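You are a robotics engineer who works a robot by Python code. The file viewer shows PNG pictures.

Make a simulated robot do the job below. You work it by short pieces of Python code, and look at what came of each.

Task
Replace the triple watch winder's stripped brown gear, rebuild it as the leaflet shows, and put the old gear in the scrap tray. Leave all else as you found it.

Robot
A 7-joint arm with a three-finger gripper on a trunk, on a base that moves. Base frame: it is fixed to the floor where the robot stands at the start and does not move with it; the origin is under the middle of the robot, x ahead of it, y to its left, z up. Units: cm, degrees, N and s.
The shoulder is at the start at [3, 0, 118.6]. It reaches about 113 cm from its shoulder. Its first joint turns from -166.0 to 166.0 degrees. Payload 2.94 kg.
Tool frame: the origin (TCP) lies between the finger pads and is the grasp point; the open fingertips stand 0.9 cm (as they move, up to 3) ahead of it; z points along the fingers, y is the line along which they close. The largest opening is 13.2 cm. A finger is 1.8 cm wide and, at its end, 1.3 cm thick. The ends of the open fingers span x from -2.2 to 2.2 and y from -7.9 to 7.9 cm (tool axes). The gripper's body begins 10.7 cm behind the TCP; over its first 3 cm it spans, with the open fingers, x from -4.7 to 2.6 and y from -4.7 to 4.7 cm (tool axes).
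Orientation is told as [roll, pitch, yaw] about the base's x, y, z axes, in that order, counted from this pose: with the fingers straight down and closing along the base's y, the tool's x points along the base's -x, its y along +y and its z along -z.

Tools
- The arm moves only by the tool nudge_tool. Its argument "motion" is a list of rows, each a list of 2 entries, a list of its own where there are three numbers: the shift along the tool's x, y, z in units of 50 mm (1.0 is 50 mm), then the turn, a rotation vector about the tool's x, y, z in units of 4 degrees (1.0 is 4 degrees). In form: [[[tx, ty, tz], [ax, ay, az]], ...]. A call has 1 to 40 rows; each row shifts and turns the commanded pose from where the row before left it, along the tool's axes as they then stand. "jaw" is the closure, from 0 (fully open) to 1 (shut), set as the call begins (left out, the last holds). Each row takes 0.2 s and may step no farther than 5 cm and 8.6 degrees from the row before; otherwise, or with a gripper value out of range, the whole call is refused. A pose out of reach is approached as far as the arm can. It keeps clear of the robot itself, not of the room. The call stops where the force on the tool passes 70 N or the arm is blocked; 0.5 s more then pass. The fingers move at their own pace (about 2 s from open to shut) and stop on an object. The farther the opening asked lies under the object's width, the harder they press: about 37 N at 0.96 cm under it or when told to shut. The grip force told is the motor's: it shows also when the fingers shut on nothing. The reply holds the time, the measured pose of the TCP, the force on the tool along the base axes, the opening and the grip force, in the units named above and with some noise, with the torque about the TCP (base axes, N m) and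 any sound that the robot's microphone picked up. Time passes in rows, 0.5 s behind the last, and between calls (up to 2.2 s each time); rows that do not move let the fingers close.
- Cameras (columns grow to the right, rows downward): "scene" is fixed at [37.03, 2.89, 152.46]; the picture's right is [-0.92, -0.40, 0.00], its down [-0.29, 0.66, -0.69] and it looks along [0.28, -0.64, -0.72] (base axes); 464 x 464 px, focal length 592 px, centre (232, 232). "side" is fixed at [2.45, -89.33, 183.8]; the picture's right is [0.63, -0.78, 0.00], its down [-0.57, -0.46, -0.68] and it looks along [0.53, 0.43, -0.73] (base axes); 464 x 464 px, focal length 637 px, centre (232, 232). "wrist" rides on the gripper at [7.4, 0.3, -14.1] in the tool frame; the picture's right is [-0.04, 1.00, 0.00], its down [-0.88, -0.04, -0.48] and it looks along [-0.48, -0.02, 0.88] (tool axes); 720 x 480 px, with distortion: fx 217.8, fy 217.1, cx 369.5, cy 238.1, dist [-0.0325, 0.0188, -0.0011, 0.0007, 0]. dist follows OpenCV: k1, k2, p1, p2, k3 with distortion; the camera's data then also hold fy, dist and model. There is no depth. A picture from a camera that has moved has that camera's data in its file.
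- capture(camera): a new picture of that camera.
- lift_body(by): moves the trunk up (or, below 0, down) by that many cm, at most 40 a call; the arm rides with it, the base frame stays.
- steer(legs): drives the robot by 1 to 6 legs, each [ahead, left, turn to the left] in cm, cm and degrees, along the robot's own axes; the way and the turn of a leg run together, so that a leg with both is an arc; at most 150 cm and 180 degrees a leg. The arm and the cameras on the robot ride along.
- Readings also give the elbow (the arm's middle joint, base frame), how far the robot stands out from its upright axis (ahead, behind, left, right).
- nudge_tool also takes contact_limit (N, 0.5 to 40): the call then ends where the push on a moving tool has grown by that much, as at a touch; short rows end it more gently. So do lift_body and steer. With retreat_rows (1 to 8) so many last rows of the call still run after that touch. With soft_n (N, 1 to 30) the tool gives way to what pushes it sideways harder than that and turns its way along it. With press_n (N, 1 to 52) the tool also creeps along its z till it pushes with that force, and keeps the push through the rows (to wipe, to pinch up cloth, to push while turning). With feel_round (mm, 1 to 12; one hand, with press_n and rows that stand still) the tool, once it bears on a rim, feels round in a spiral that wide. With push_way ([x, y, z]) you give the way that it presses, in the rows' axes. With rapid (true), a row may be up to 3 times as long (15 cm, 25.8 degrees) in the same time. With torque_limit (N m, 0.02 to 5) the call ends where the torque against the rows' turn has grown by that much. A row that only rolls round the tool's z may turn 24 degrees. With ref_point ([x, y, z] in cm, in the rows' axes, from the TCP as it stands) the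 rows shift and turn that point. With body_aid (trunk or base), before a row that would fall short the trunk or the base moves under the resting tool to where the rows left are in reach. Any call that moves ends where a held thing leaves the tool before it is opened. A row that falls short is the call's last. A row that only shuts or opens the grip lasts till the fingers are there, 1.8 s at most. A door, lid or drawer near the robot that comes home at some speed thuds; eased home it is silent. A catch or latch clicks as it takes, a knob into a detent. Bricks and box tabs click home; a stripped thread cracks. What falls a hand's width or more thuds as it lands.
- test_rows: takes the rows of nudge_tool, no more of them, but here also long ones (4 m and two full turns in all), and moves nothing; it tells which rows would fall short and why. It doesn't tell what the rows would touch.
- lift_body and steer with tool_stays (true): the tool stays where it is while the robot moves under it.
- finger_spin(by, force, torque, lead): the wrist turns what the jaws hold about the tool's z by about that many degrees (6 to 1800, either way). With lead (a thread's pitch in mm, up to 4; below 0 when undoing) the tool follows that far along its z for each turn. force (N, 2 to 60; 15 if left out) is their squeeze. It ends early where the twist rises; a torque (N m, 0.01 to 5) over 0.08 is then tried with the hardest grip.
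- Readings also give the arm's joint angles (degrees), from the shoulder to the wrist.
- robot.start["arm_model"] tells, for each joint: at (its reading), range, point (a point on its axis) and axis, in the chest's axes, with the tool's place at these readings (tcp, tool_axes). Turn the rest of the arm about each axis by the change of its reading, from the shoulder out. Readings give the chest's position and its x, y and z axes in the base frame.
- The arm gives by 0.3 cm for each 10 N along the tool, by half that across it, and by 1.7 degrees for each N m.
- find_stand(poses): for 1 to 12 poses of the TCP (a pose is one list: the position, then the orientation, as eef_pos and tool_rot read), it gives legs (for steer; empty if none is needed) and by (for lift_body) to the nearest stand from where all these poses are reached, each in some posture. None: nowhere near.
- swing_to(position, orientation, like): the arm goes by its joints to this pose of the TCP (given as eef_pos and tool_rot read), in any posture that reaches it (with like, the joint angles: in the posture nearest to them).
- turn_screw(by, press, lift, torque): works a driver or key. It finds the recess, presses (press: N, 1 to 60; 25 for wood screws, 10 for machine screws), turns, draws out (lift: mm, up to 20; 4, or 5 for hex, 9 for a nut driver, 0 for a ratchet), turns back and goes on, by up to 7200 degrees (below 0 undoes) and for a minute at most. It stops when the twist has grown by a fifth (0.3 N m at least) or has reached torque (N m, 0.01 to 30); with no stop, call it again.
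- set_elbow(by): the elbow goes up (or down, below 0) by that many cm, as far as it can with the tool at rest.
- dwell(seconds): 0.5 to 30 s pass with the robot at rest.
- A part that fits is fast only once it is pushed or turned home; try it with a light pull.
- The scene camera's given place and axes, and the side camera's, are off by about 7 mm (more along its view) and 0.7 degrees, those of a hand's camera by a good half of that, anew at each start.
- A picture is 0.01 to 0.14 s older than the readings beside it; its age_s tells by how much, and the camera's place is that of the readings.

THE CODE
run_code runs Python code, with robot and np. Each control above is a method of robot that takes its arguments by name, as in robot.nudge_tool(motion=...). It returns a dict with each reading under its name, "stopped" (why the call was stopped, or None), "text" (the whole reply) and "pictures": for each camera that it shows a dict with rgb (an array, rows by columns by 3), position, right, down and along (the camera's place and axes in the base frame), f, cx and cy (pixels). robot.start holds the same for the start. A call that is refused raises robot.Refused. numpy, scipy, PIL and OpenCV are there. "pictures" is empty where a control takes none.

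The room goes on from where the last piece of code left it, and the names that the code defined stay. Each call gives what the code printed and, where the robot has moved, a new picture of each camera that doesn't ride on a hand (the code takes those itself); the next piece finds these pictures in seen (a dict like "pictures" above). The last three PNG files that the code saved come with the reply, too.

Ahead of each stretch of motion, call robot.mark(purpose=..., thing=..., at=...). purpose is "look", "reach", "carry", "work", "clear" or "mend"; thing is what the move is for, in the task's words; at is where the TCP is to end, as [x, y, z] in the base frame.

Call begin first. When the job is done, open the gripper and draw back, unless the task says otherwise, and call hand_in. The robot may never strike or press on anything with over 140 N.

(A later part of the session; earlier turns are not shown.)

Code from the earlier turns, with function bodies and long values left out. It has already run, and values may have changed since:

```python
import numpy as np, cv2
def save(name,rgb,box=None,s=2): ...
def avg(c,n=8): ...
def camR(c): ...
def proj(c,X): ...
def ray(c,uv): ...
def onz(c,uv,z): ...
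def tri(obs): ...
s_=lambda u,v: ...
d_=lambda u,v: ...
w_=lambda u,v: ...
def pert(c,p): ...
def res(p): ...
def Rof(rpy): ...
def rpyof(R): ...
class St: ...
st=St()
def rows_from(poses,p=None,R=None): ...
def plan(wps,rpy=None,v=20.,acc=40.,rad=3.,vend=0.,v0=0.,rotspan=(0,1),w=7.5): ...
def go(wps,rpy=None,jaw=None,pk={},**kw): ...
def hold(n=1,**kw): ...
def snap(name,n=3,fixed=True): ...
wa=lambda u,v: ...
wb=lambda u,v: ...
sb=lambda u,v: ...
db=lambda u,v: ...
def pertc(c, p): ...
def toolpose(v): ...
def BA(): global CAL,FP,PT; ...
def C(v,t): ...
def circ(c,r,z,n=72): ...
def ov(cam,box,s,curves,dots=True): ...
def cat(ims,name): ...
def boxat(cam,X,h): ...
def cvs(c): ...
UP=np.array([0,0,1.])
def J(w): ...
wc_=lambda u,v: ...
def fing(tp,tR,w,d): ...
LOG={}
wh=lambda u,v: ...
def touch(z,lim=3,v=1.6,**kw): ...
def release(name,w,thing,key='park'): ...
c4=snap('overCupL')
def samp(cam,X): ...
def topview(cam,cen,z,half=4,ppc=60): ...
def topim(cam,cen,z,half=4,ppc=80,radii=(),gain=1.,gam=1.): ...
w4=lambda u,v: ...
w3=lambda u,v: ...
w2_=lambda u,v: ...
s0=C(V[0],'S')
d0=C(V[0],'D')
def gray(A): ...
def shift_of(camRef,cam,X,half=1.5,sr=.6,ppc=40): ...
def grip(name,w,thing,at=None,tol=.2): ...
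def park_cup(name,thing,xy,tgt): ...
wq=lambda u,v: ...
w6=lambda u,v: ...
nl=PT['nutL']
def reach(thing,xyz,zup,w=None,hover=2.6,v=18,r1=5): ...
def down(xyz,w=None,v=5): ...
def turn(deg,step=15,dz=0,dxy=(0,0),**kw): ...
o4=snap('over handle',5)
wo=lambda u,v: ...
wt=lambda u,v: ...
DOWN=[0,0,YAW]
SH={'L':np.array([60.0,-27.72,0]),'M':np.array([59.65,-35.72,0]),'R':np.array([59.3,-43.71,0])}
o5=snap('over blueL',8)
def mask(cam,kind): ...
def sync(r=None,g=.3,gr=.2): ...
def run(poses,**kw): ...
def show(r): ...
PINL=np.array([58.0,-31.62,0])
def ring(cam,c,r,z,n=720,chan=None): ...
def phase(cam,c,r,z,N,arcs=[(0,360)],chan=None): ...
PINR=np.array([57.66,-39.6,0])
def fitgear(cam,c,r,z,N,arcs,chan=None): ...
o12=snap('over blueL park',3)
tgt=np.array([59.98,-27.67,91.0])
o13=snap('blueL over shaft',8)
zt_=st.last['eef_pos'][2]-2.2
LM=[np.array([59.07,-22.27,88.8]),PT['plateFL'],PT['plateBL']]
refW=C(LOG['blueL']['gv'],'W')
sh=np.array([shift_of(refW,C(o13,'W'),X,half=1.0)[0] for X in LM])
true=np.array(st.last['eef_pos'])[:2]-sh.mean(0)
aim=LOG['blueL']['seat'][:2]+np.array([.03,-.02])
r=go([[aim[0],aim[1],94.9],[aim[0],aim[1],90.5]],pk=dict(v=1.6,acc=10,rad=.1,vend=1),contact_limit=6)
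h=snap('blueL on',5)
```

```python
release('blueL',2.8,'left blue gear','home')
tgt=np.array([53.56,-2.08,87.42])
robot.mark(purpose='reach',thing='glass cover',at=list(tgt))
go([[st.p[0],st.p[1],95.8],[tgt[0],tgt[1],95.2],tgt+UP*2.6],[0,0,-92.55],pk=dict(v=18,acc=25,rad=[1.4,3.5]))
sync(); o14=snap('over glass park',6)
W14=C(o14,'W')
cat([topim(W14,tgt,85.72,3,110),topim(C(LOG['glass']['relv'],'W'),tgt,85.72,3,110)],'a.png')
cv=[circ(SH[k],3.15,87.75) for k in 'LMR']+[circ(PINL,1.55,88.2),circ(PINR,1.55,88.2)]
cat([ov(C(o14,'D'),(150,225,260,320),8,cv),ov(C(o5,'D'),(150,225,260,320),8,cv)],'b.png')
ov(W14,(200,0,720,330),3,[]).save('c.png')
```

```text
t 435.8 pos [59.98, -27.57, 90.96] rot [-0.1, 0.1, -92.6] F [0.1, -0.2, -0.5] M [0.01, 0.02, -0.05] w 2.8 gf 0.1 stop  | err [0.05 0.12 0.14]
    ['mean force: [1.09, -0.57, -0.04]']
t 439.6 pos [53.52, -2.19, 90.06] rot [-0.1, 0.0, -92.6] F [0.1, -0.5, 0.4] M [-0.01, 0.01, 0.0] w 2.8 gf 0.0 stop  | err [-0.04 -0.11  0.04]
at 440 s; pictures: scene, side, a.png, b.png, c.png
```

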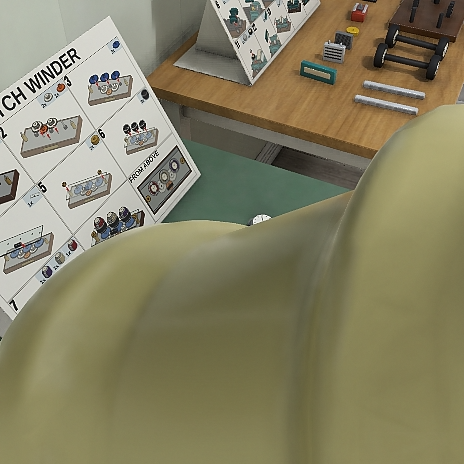

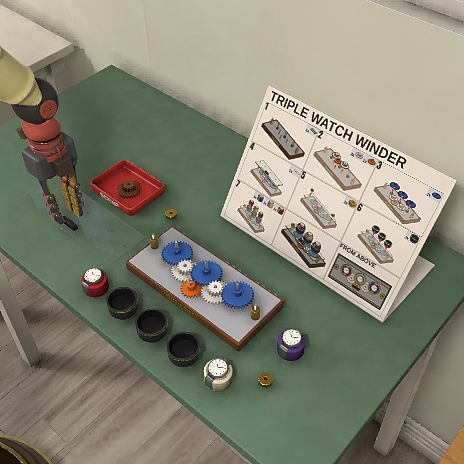

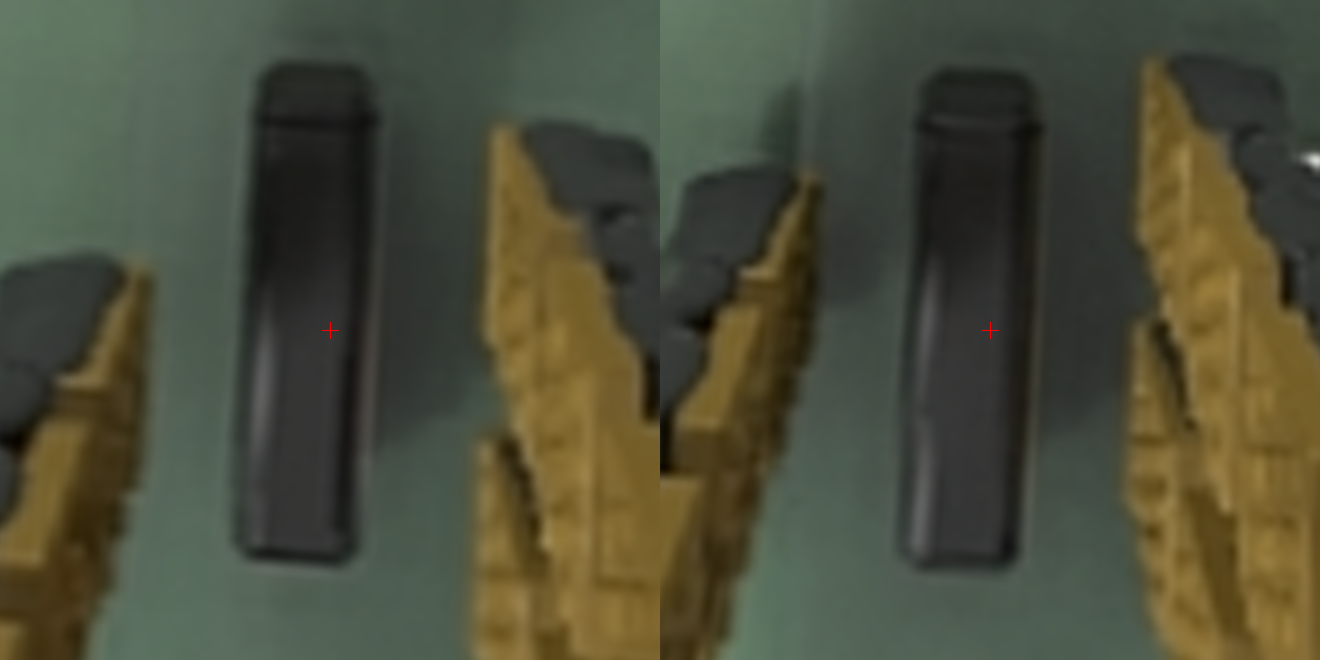

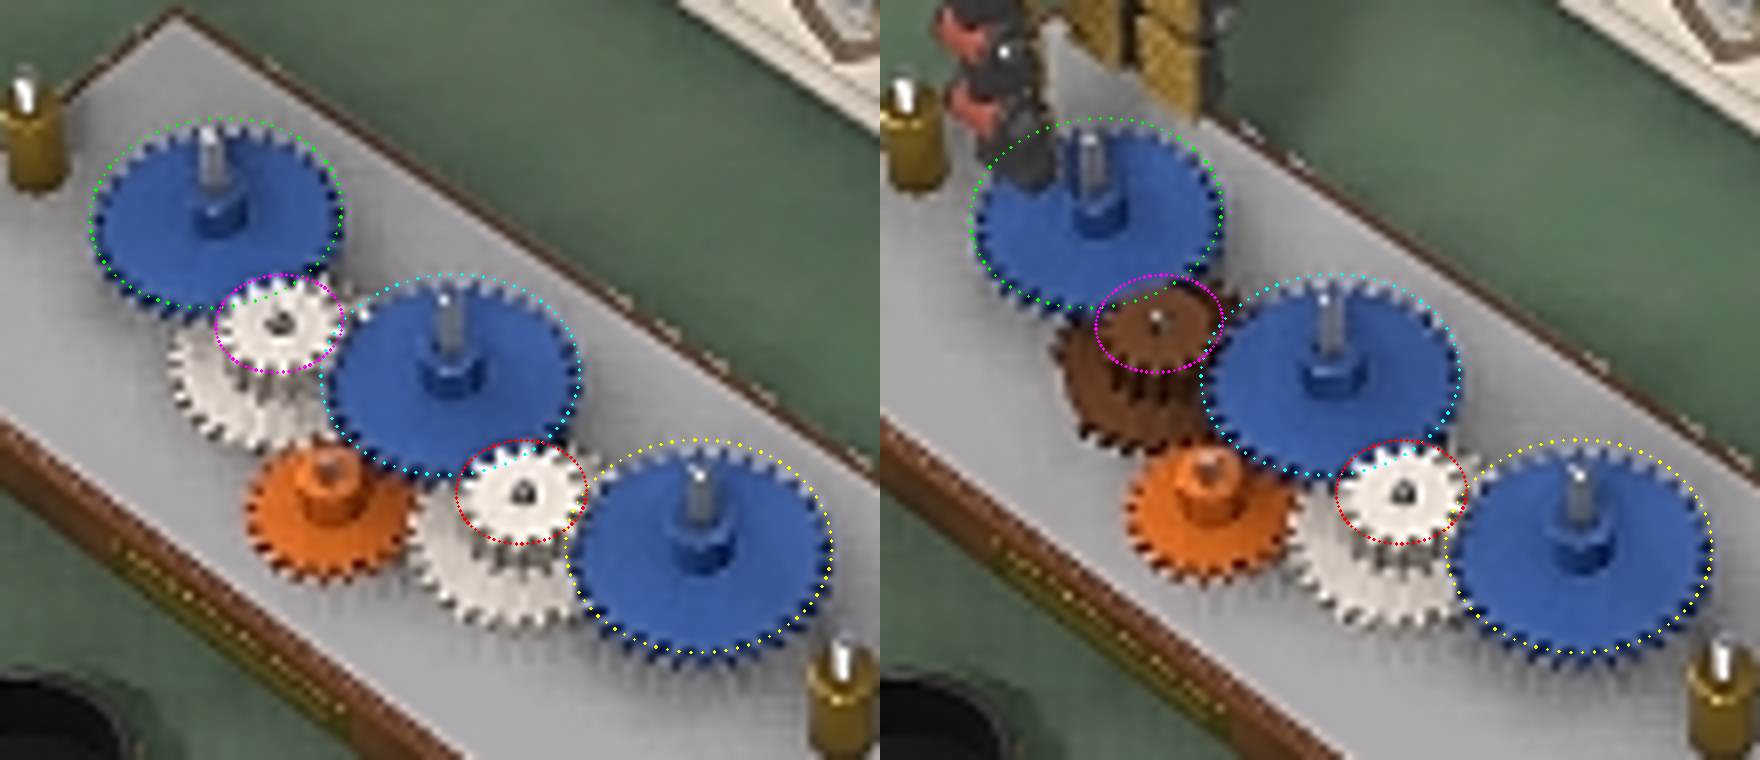

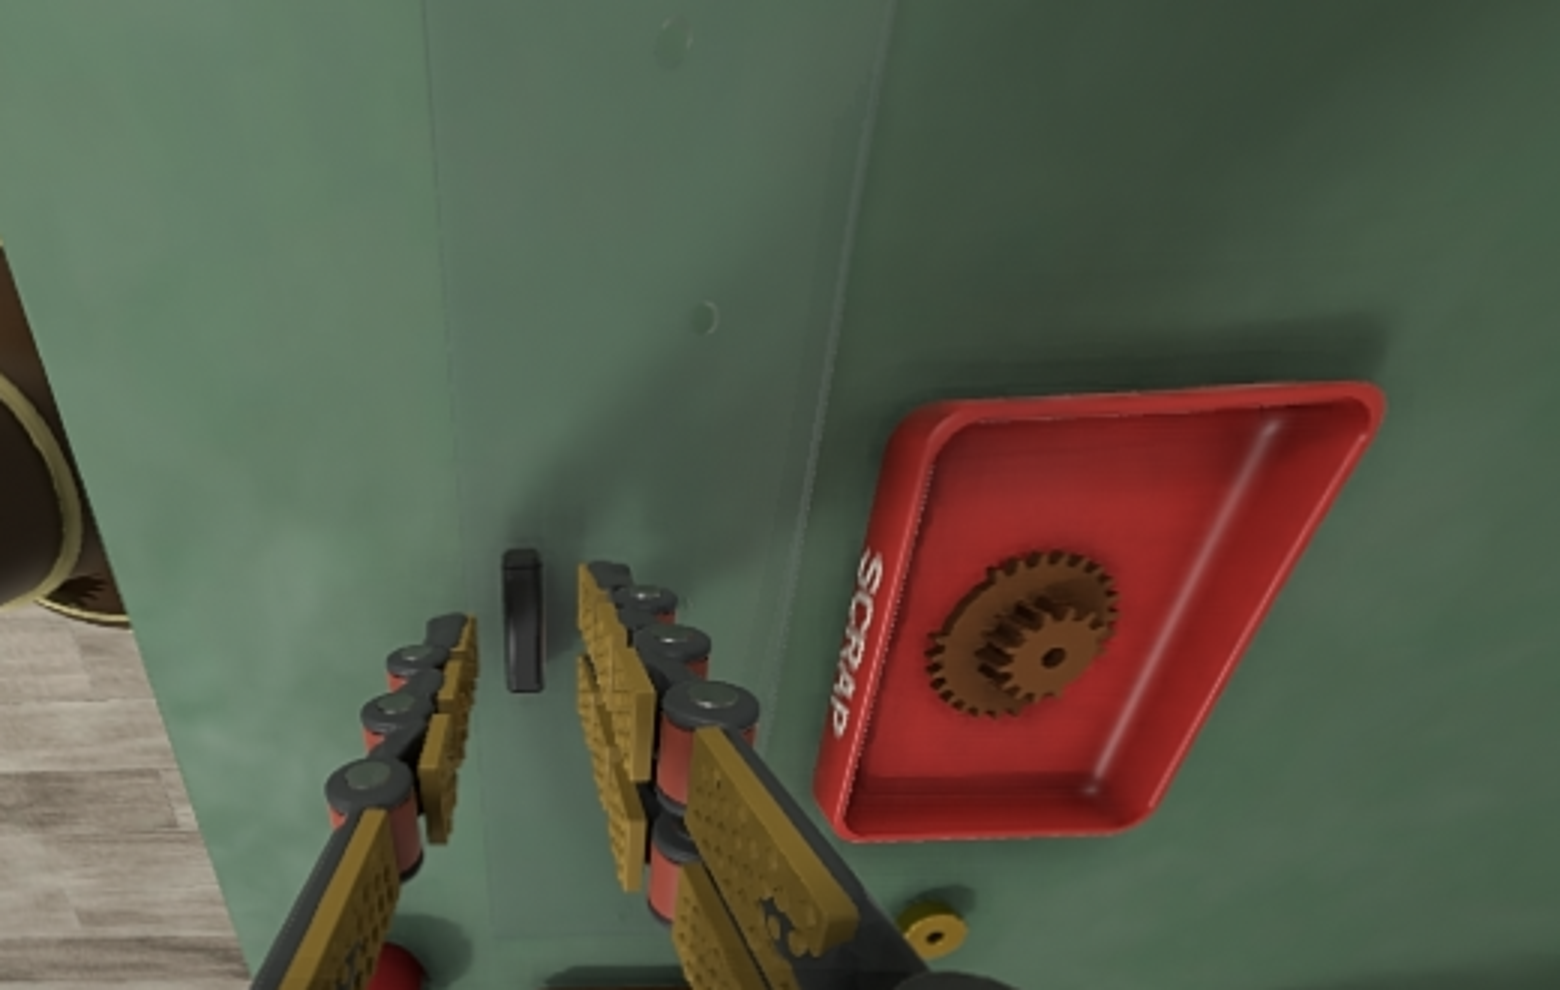

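```python
tgt=np.array([53.43,-2.17,87.35])
go([tgt],[0,0,-92.55],pk=dict(v=2.5,acc=6),contact_limit=4)
r=grip('glass',0.0,'glass cover'); assert .9<r['grip_width']<1.4
robot.mark(purpose='carry',thing='glass cover',at=[54.7,-35.45,92.4])
go([[st.p[0],st.p[1],96.6],[54.7,-35.45,96.6],[54.7,-35.45,94.9]],[0,0,-92.58],pk=dict(v=14,acc=18,rad=[3.0,1.3]))
sync(); o15=snap('glass over pins',10); h=LOG['glass']['liftv']
cat([ov(C(h,'W'),(340,0,540,270),4,[]),ov(C(o15,'W'),(340,0,540,270),4,[])],'a.png')
cat([ov(C(h,'S'),(90,300,220,464),6,[]),ov(C(o15,'S'),(90,300,220,464),6,[])],'b.png')
cat([ov(C(h,'D'),(170,250,290,340),7,[]),ov(C(o15,'D'),(170,250,290,340),7,[])],'c.png')
```

```text
t 441.9 pos [53.48, -1.98, 87.36] rot [-0.1, 0.0, -92.6] F [-0.5, -0.4, 0.9] M [0.0, 0.0, 0.0] w 2.8 gf 0.0 stop stopped in row 8: the force on the tool changed by as much as was aske | err [ 0.05  0.19 -0.01]
t 443.0 pos [53.42, -2.16, 87.39] rot [-0.1, -0.1, -92.6] F [-0.1, 0.3, 0.2] M [0.26, -0.02, 0.07] w 1.21 gf 34.9 stop  | err [-0.01  0.01  0.02]
    ['mean force: [0.03, 0.13, 0.16]']
t 448.0 pos [54.87, -35.57, 94.98] rot [-0.3, 0.0, -92.5] F [0.0, -0.8, -1.5] M [-0.01, 0.1, -0.01] w 1.21 gf 37.5 stop  | err [ 0.17 -0.12  0.08]
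at 448 s; pictures: scene, side, a.png, b.png, c.png
```

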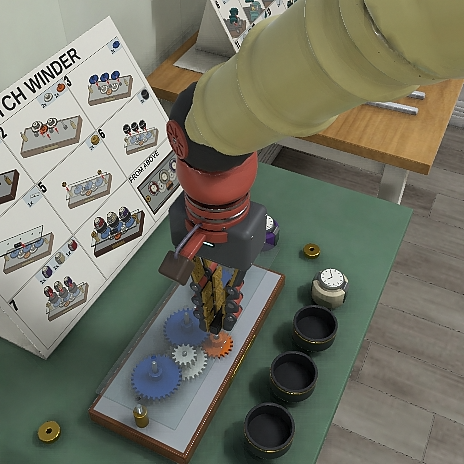

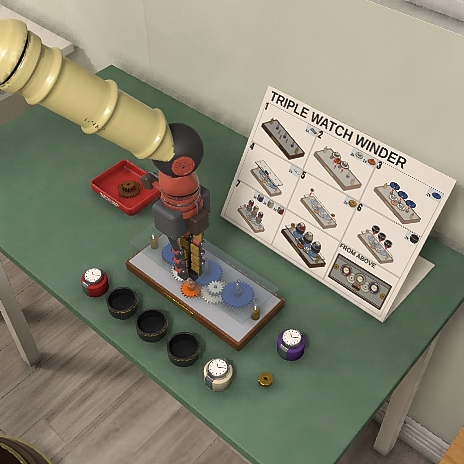

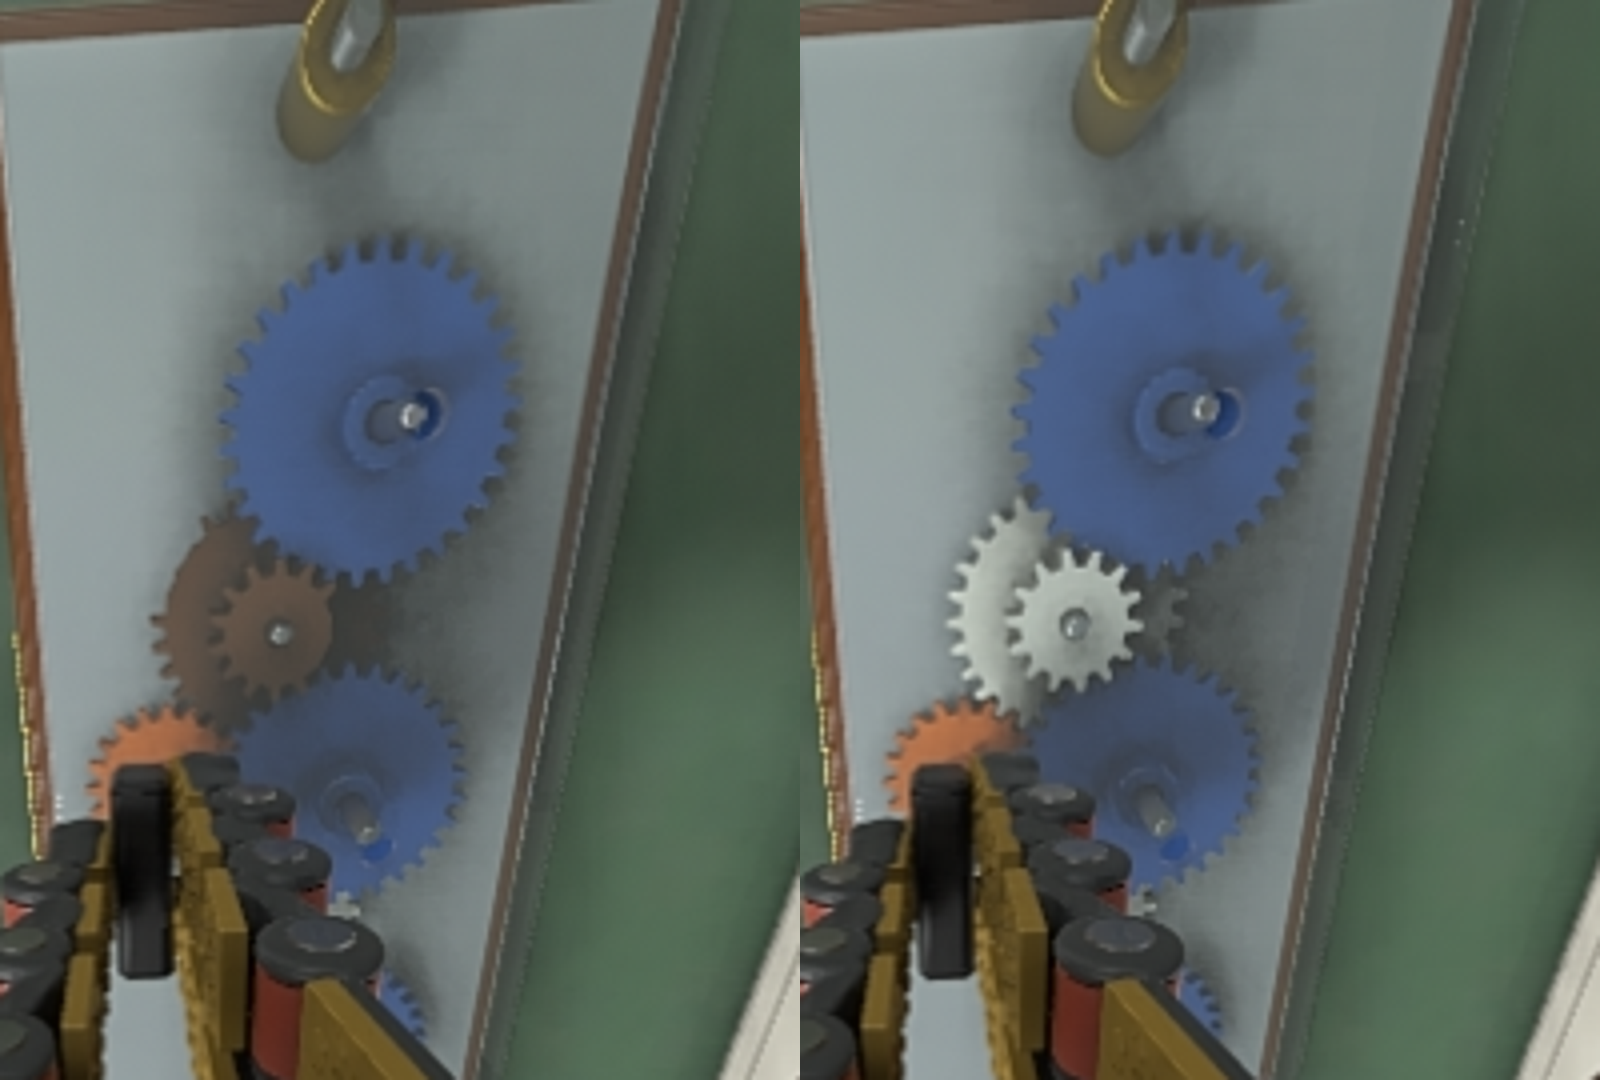

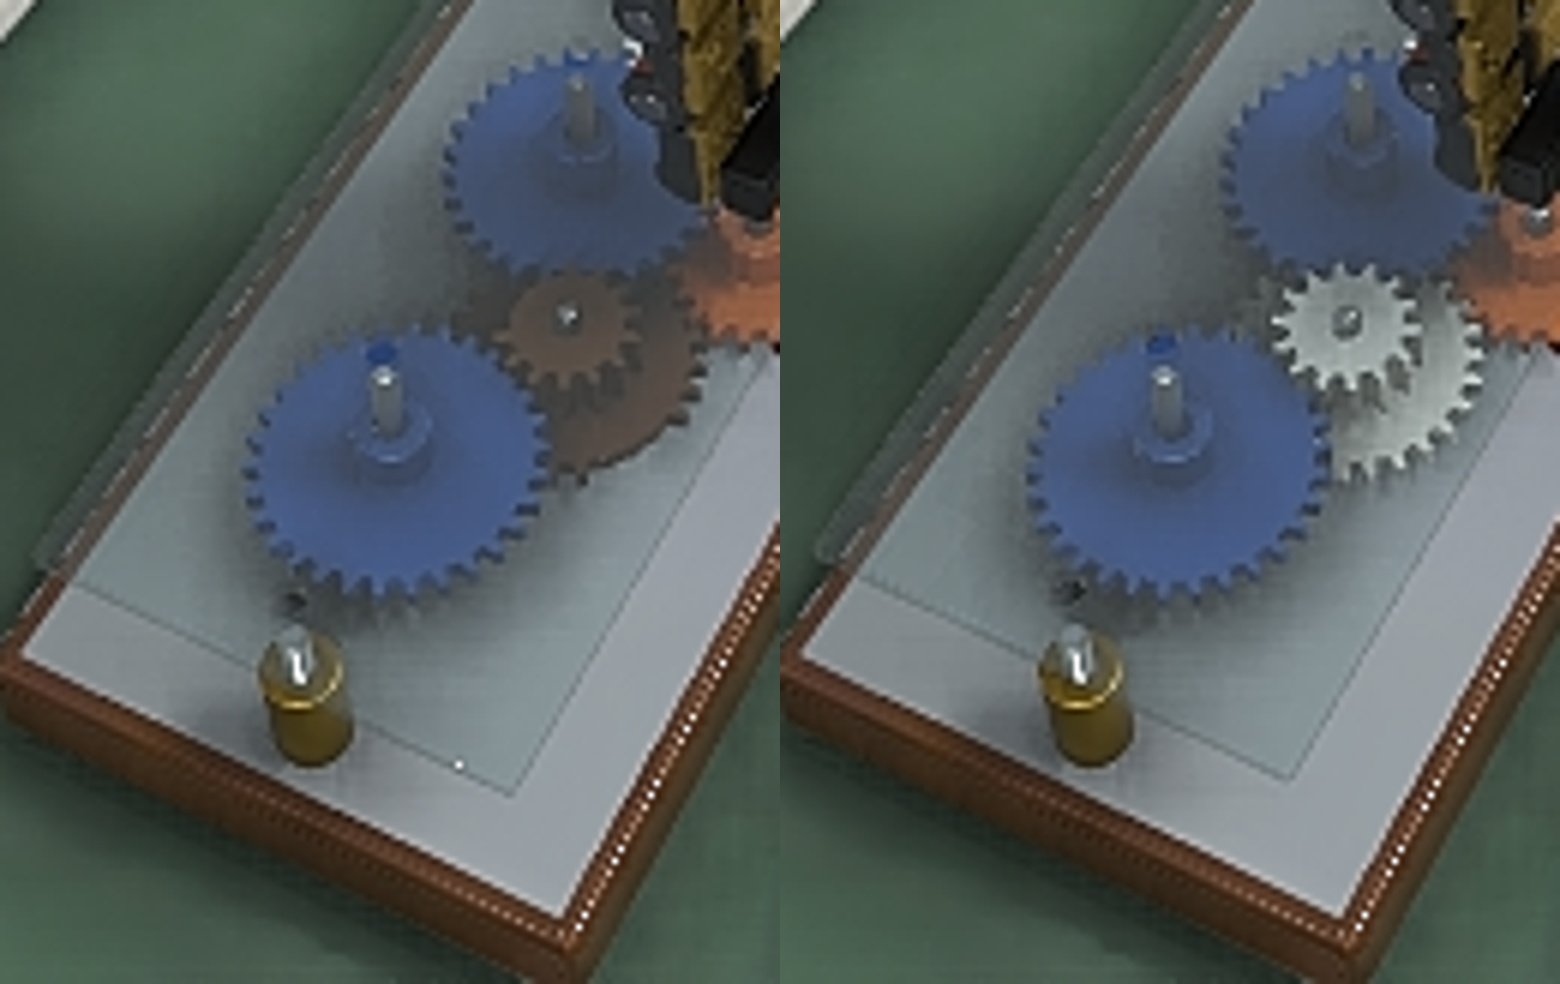

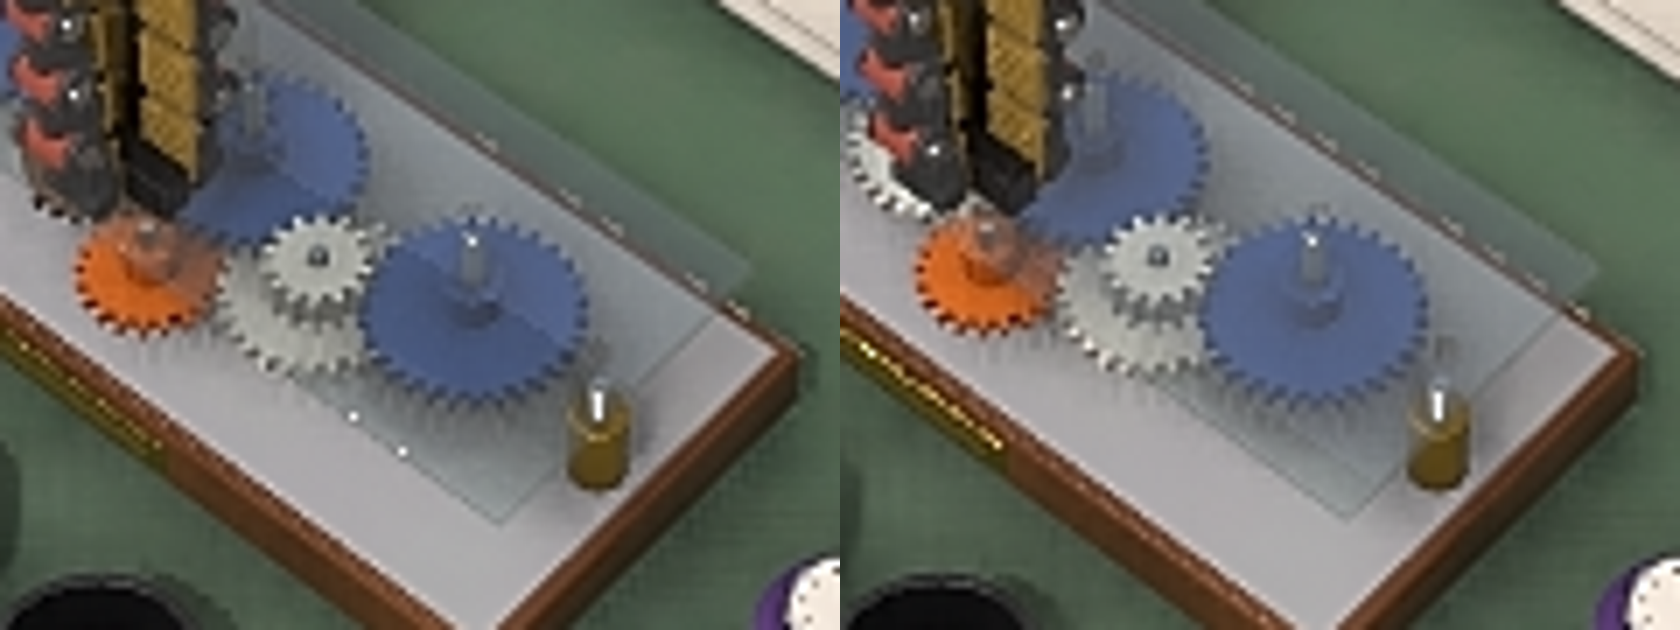

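```python
Wg,Sg,Dg=[C(o15,t) for t in 'WSD']
wg=lambda u,v:np.array([340+(u-800)/4,v/4]); sg=lambda u,v:np.array([90+(u-780)/6,300+v/6]); dg=lambda u,v:np.array([170+(u-840)/7,250+v/7])
hL,e=tri([(Wg,wg(1222,412)),(Sg,sg(1161,346))]); print('holeL',hL,e)
tL,e=tri([(Wg,wg(1207,409)),(Sg,sg(1163,377))]); print('tipL',tL,e)
hM,e=tri([(Wg,wg(1176,848)),(Sg,sg(1355,57))]); print('holeM',hM,e)
tM,e=tri([(Wg,wg(1162,825)),(Sg,sg(1357,82))]); print('tipM',tM,e)
print('pillar L hole',onz(Sg,sg(1071,592),91.6),'tip',onz(Sg,sg(1075,633),90.1))
print('pillar R hole',onz(Dg,dg(1446,348),91.5),'tip',onz(Dg,dg(1439,388),90.1))
print('shaft R hole',onz(Dg,dg(1317,216),91.5),'tip',onz(Dg,dg(1313,240),90.6))
# glass corners now and when seated
print('FL',onz(Sg,sg(1291,780),91.55),onz(C(o4,'S'),np.array([90+603/7,225+1512/7]),89.0))
print('FR',onz(Dg,dg(1347,521),91.45),onz(d0,d_(884,886),89.0))
print(st.p,st.last['tool_rot'],rpyof(st.R),h['r']['tool_rot'])
```

```text
holeL [ 60.09 -27.93  91.42] [[0.2, -0.0], [0.1, 0.0]]
tipL [ 60.11 -27.82  90.42] [[0.1, -0.0], [0.0, 0.0]]
holeM [ 59.95 -36.26  90.67] [[0.4, -0.2], [0.3, -0.0]]
tipM [ 59.61 -35.68  90.7 ] [[0.5, -0.2], [0.3, -0.0]]
pillar L hole [ 59.04 -22.49  91.6 ] tip [ 59.11 -22.4   90.1 ]
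pillar R hole [ 58.04 -49.09  91.5 ] tip [ 57.75 -49.12  90.1 ]
shaft R hole [ 59.38 -43.81  91.5 ] tip [ 59.23 -43.78  90.6 ]
FL [ 53.57 -20.83  91.55] [ 53.61 -20.73  89.  ]
FR [ 52.27 -50.37  91.45] [ 52.27 -50.12  89.  ]
[ 54.75 -35.49  94.92] [-0.3, 0.0, -92.5] [ -0.06  -0.   -92.56] [0.1, 0.1, -92.6]
at 448 s; pictures: none, as the robot has not moved
```

```python
r=go([[54.73,-35.46,94.7],[54.73,-35.46,92.0]],[0.1,0,-92.62],pk=dict(v=1.0,acc=10,rad=.1,vend=.8,rotspan=(0,.15)),contact_limit=6)
h=snap('glass on',6)
cat([ov(C(LOG['glass']['gv'],'W'),(340,0,540,270),4,[]),ov(C(h,'W'),(340,0,540,270),4,[])],'a.png')
cat([ov(C(LOG['glass']['gv'],'S'),(90,300,220,464),6,[]),ov(C(h,'S'),(90,300,220,464),6,[])],'b.png')
cat([ov(C(LOG['glass']['gv'],'D'),(170,250,290,340),7,[]),ov(C(h,'D'),(170,250,290,340),7,[])],'c.png')
```

```text
t 451.6 pos [54.73, -35.48, 92.46] rot [0.5, -0.2, -92.5] F [0.3, 1.4, 0.6] M [0.14, -0.03, 0.05] w 1.21 gf 37.3 stop stopped in row 15: the force on the tool changed by as much as was ask | err [ 0.   -0.02  0.  ]
at 452 s; pictures: scene, side, a.png, b.png, c.png
```

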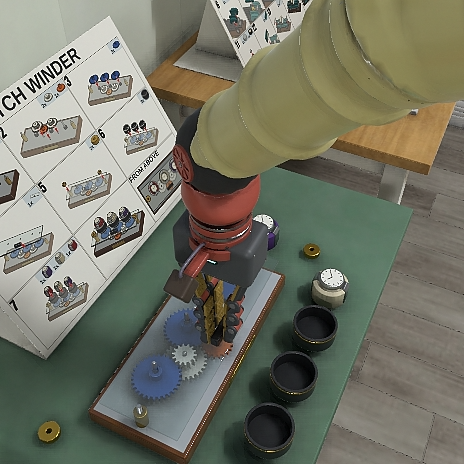

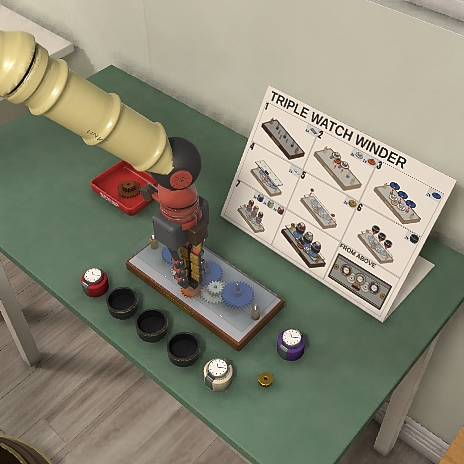

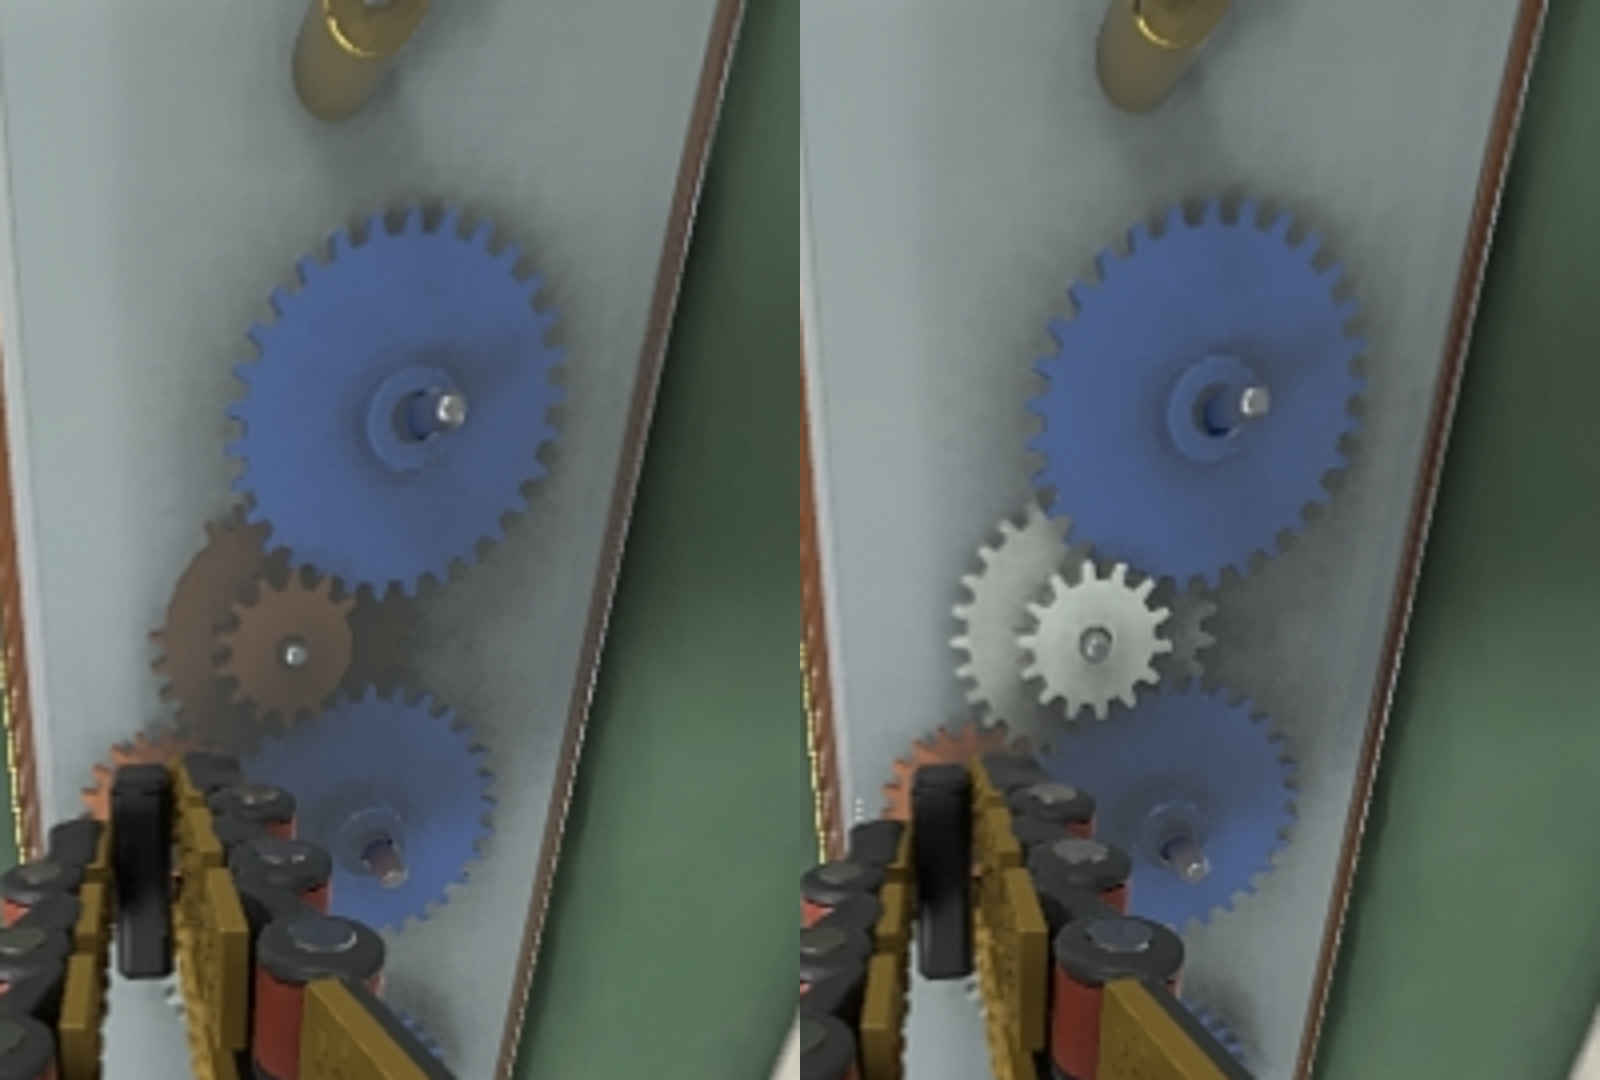

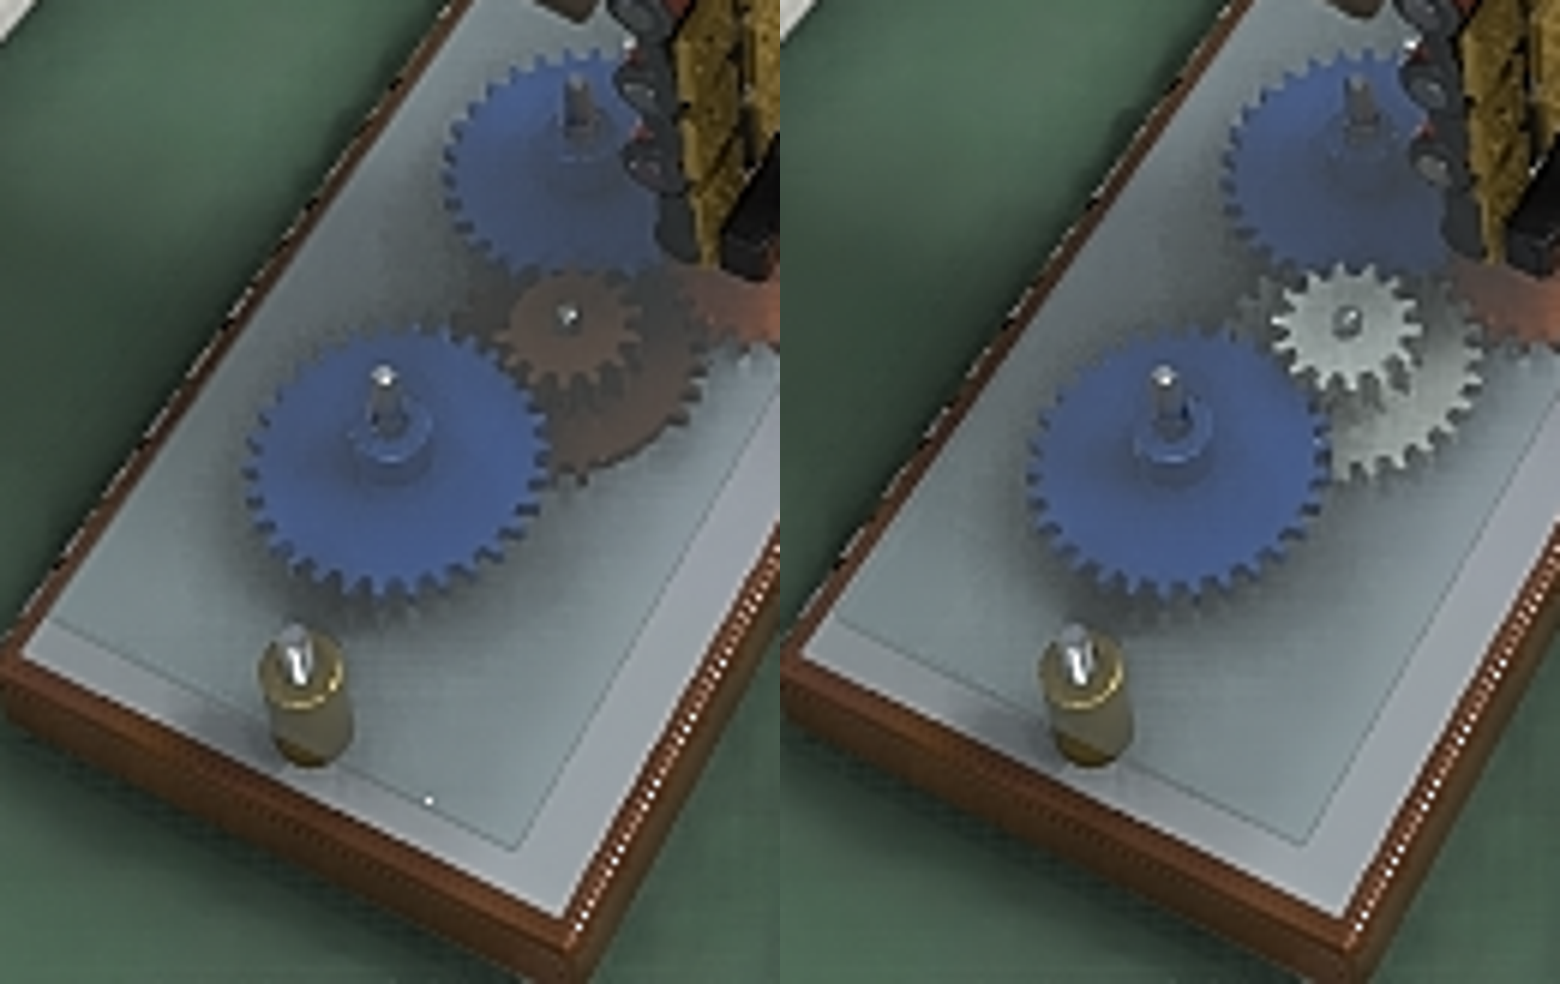

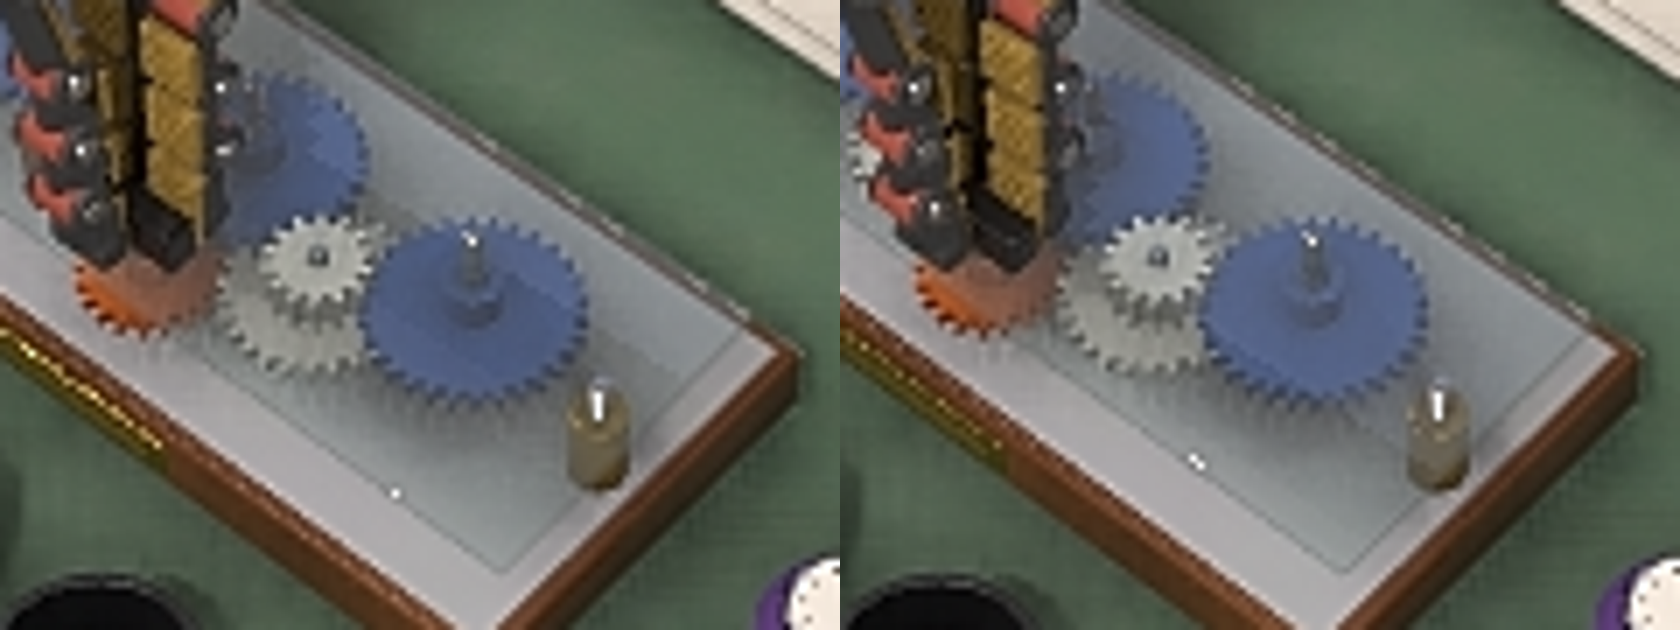

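```python
release('glass',3.6,'glass cover','home')
rv=LOG['nutL']['relv']; cN=onz(C(rv,'W'),(200+532/3,657/3),85.0); print(cN, onz(C(o15,'S'),(48.5,430.5),85.0))
tgt=np.array([69.36,-17.58,87.12])
robot.mark(purpose='reach',thing='left nut',at=list(tgt))
go([[st.p[0],st.p[1],96.4],[tgt[0],tgt[1],95.6],tgt+UP*2.2],[0,0,15],pk=dict(v=16,acc=22,rad=[1.6,4],rotspan=(.1,.9),w=8))
sync(); o16=snap('over nutL park',5)
cat([topim(C(o16,t),tgt,85.0,2,130,[1.3]) for t in 'WD'],'a.png')
ov(C(o16,'S'),(80,215,300,464),4.5,[]).save('b.png')
```

```text
t 453.2 pos [54.71, -35.48, 92.5] rot [0.7, -0.1, -92.5] F [0.6, -1.1, 3.4] M [0.02, -0.08, -0.02] w 3.54 gf 0.3 stop  | err [-0.02 -0.02  0.04]
    ['mean force: [0.03, -0.09, 0.95]']
[ 69.23 -17.48  85.  ] [ 69.35 -17.37  85.  ]
t 457.6 pos [69.18, -17.46, 89.28] rot [0.3, 0.3, 15.0] F [1.0, -0.3, 0.1] M [0.01, 0.02, 0.02] w 3.54 gf 0.1 stop  | err [-0.18  0.12 -0.04]
at 458 s; pictures: scene, side, a.png, b.png
```

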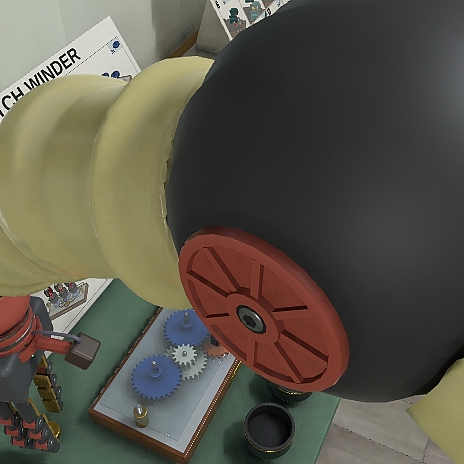

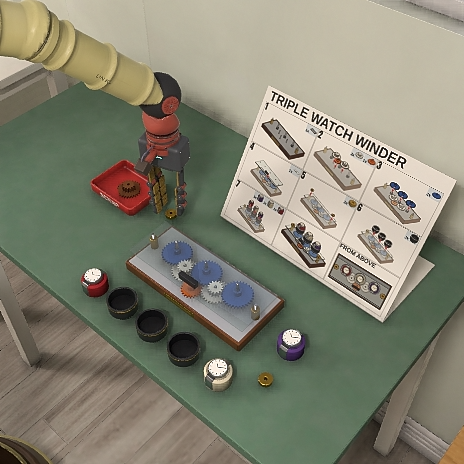

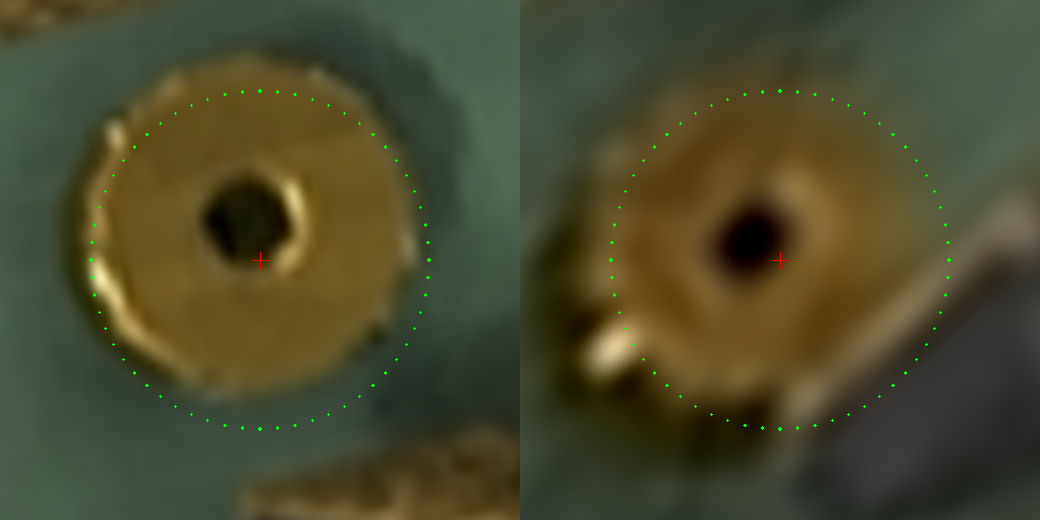

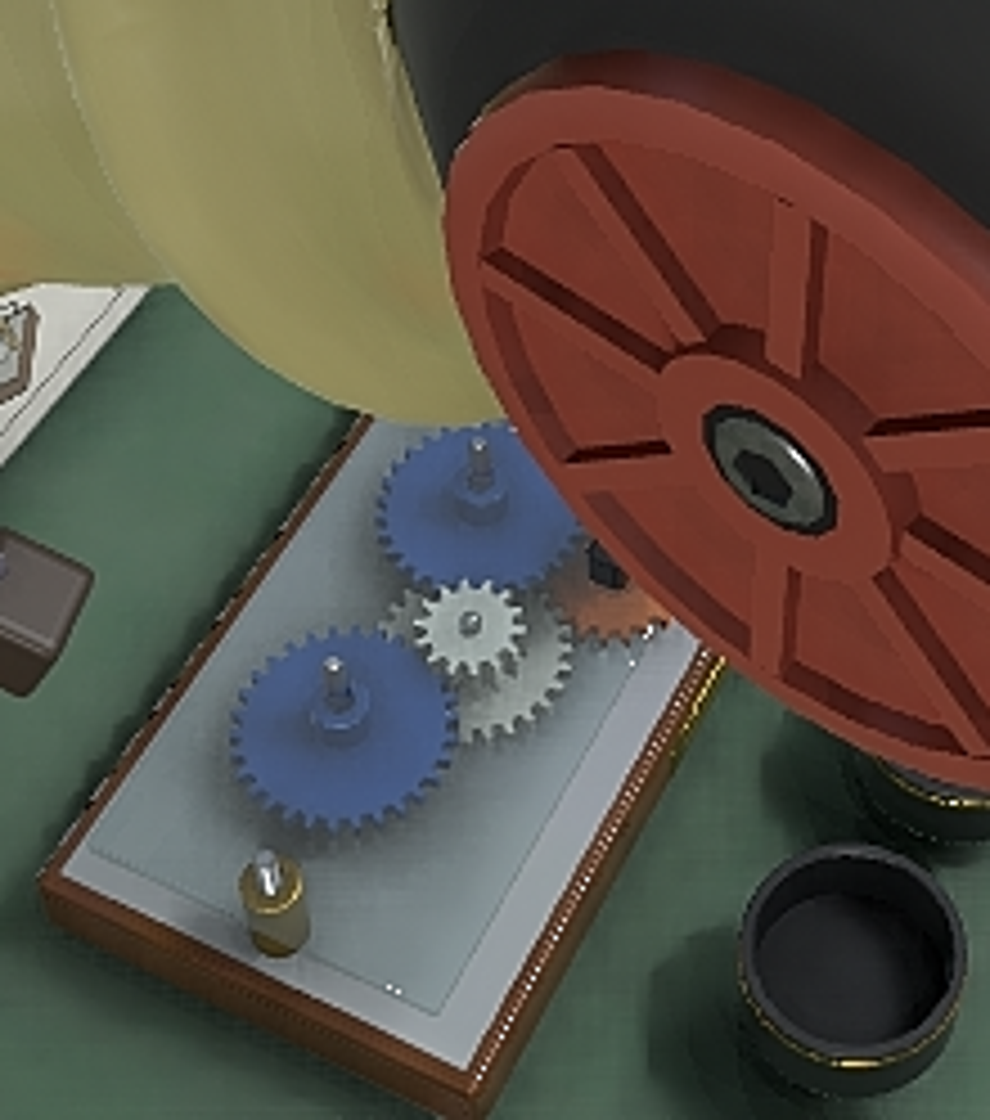

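```python
tgt=np.array([69.30,-17.44,87.12])
go([tgt],[0,0,15],pk=dict(v=2.4,acc=6),contact_limit=4)
r=grip('nutL',1.5,'left nut'); assert 2.2<r['grip_width']<2.7
tgt=np.array([59.17,-22.29,94.2])
robot.mark(purpose='carry',thing='left nut',at=[59.17,-22.29,93.2])
go([[st.p[0],st.p[1],96.2],[tgt[0],tgt[1],96.2],tgt],[0,0,110],pk=dict(v=12,acc=20,rad=[3,1.4],rotspan=(.12,.85),w=8))
sync(); o17=snap('nutL over pin',8)
PL=np.array([59.09,-22.3,0]); zt_=st.last['eef_pos'][2]-2.05
cat([topim(C(o17,t),PL,zt_,1.7,150,[.35,1.28]) for t in 'WSD'],'a.png')
cat([topim(C(v,t),PL,90.62,1.7,150,[.35,1.28]) for v,t in [(c4,'W'),(c4,'S'),(c4,'D')]],'b.png')
cat([ov(C(o17,'W'),(330,150,430,270),6,[]),ov(C(LOG['nutL']['offv'],'W'),(330,150,430,270),6,[]),ov(C(o17,'S'),boxat(s0,nl,30),12,[])],'c.png')
```

```text
t 459.4 pos [69.11, -17.53, 87.07] rot [0.3, 0.2, 15.0] F [0.0, 0.9, 0.3] M [0.0, -0.02, -0.02] w 3.54 gf 0.1 stop  | err [-0.19 -0.09 -0.05]
t 461.2 pos [69.16, -17.59, 87.14] rot [-0.2, 0.1, 15.1] F [-0.1, -0.9, -0.2] M [0.03, 0.01, -0.02] w 2.43 gf 31.8 stop  | err [-0.14 -0.15  0.02]
    ['mean force: [0.03, -0.01, -0.02]']
t 465.0 pos [59.2, -22.37, 94.22] rot [0.2, -0.2, 109.9] F [-0.6, 0.3, -0.6] M [0.0, 0.01, -0.02] w 2.43 gf 31.5 stop  | err [ 0.03 -0.08  0.02]
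at 465 s; pictures: scene, side, a.png, b.png, c.png
```

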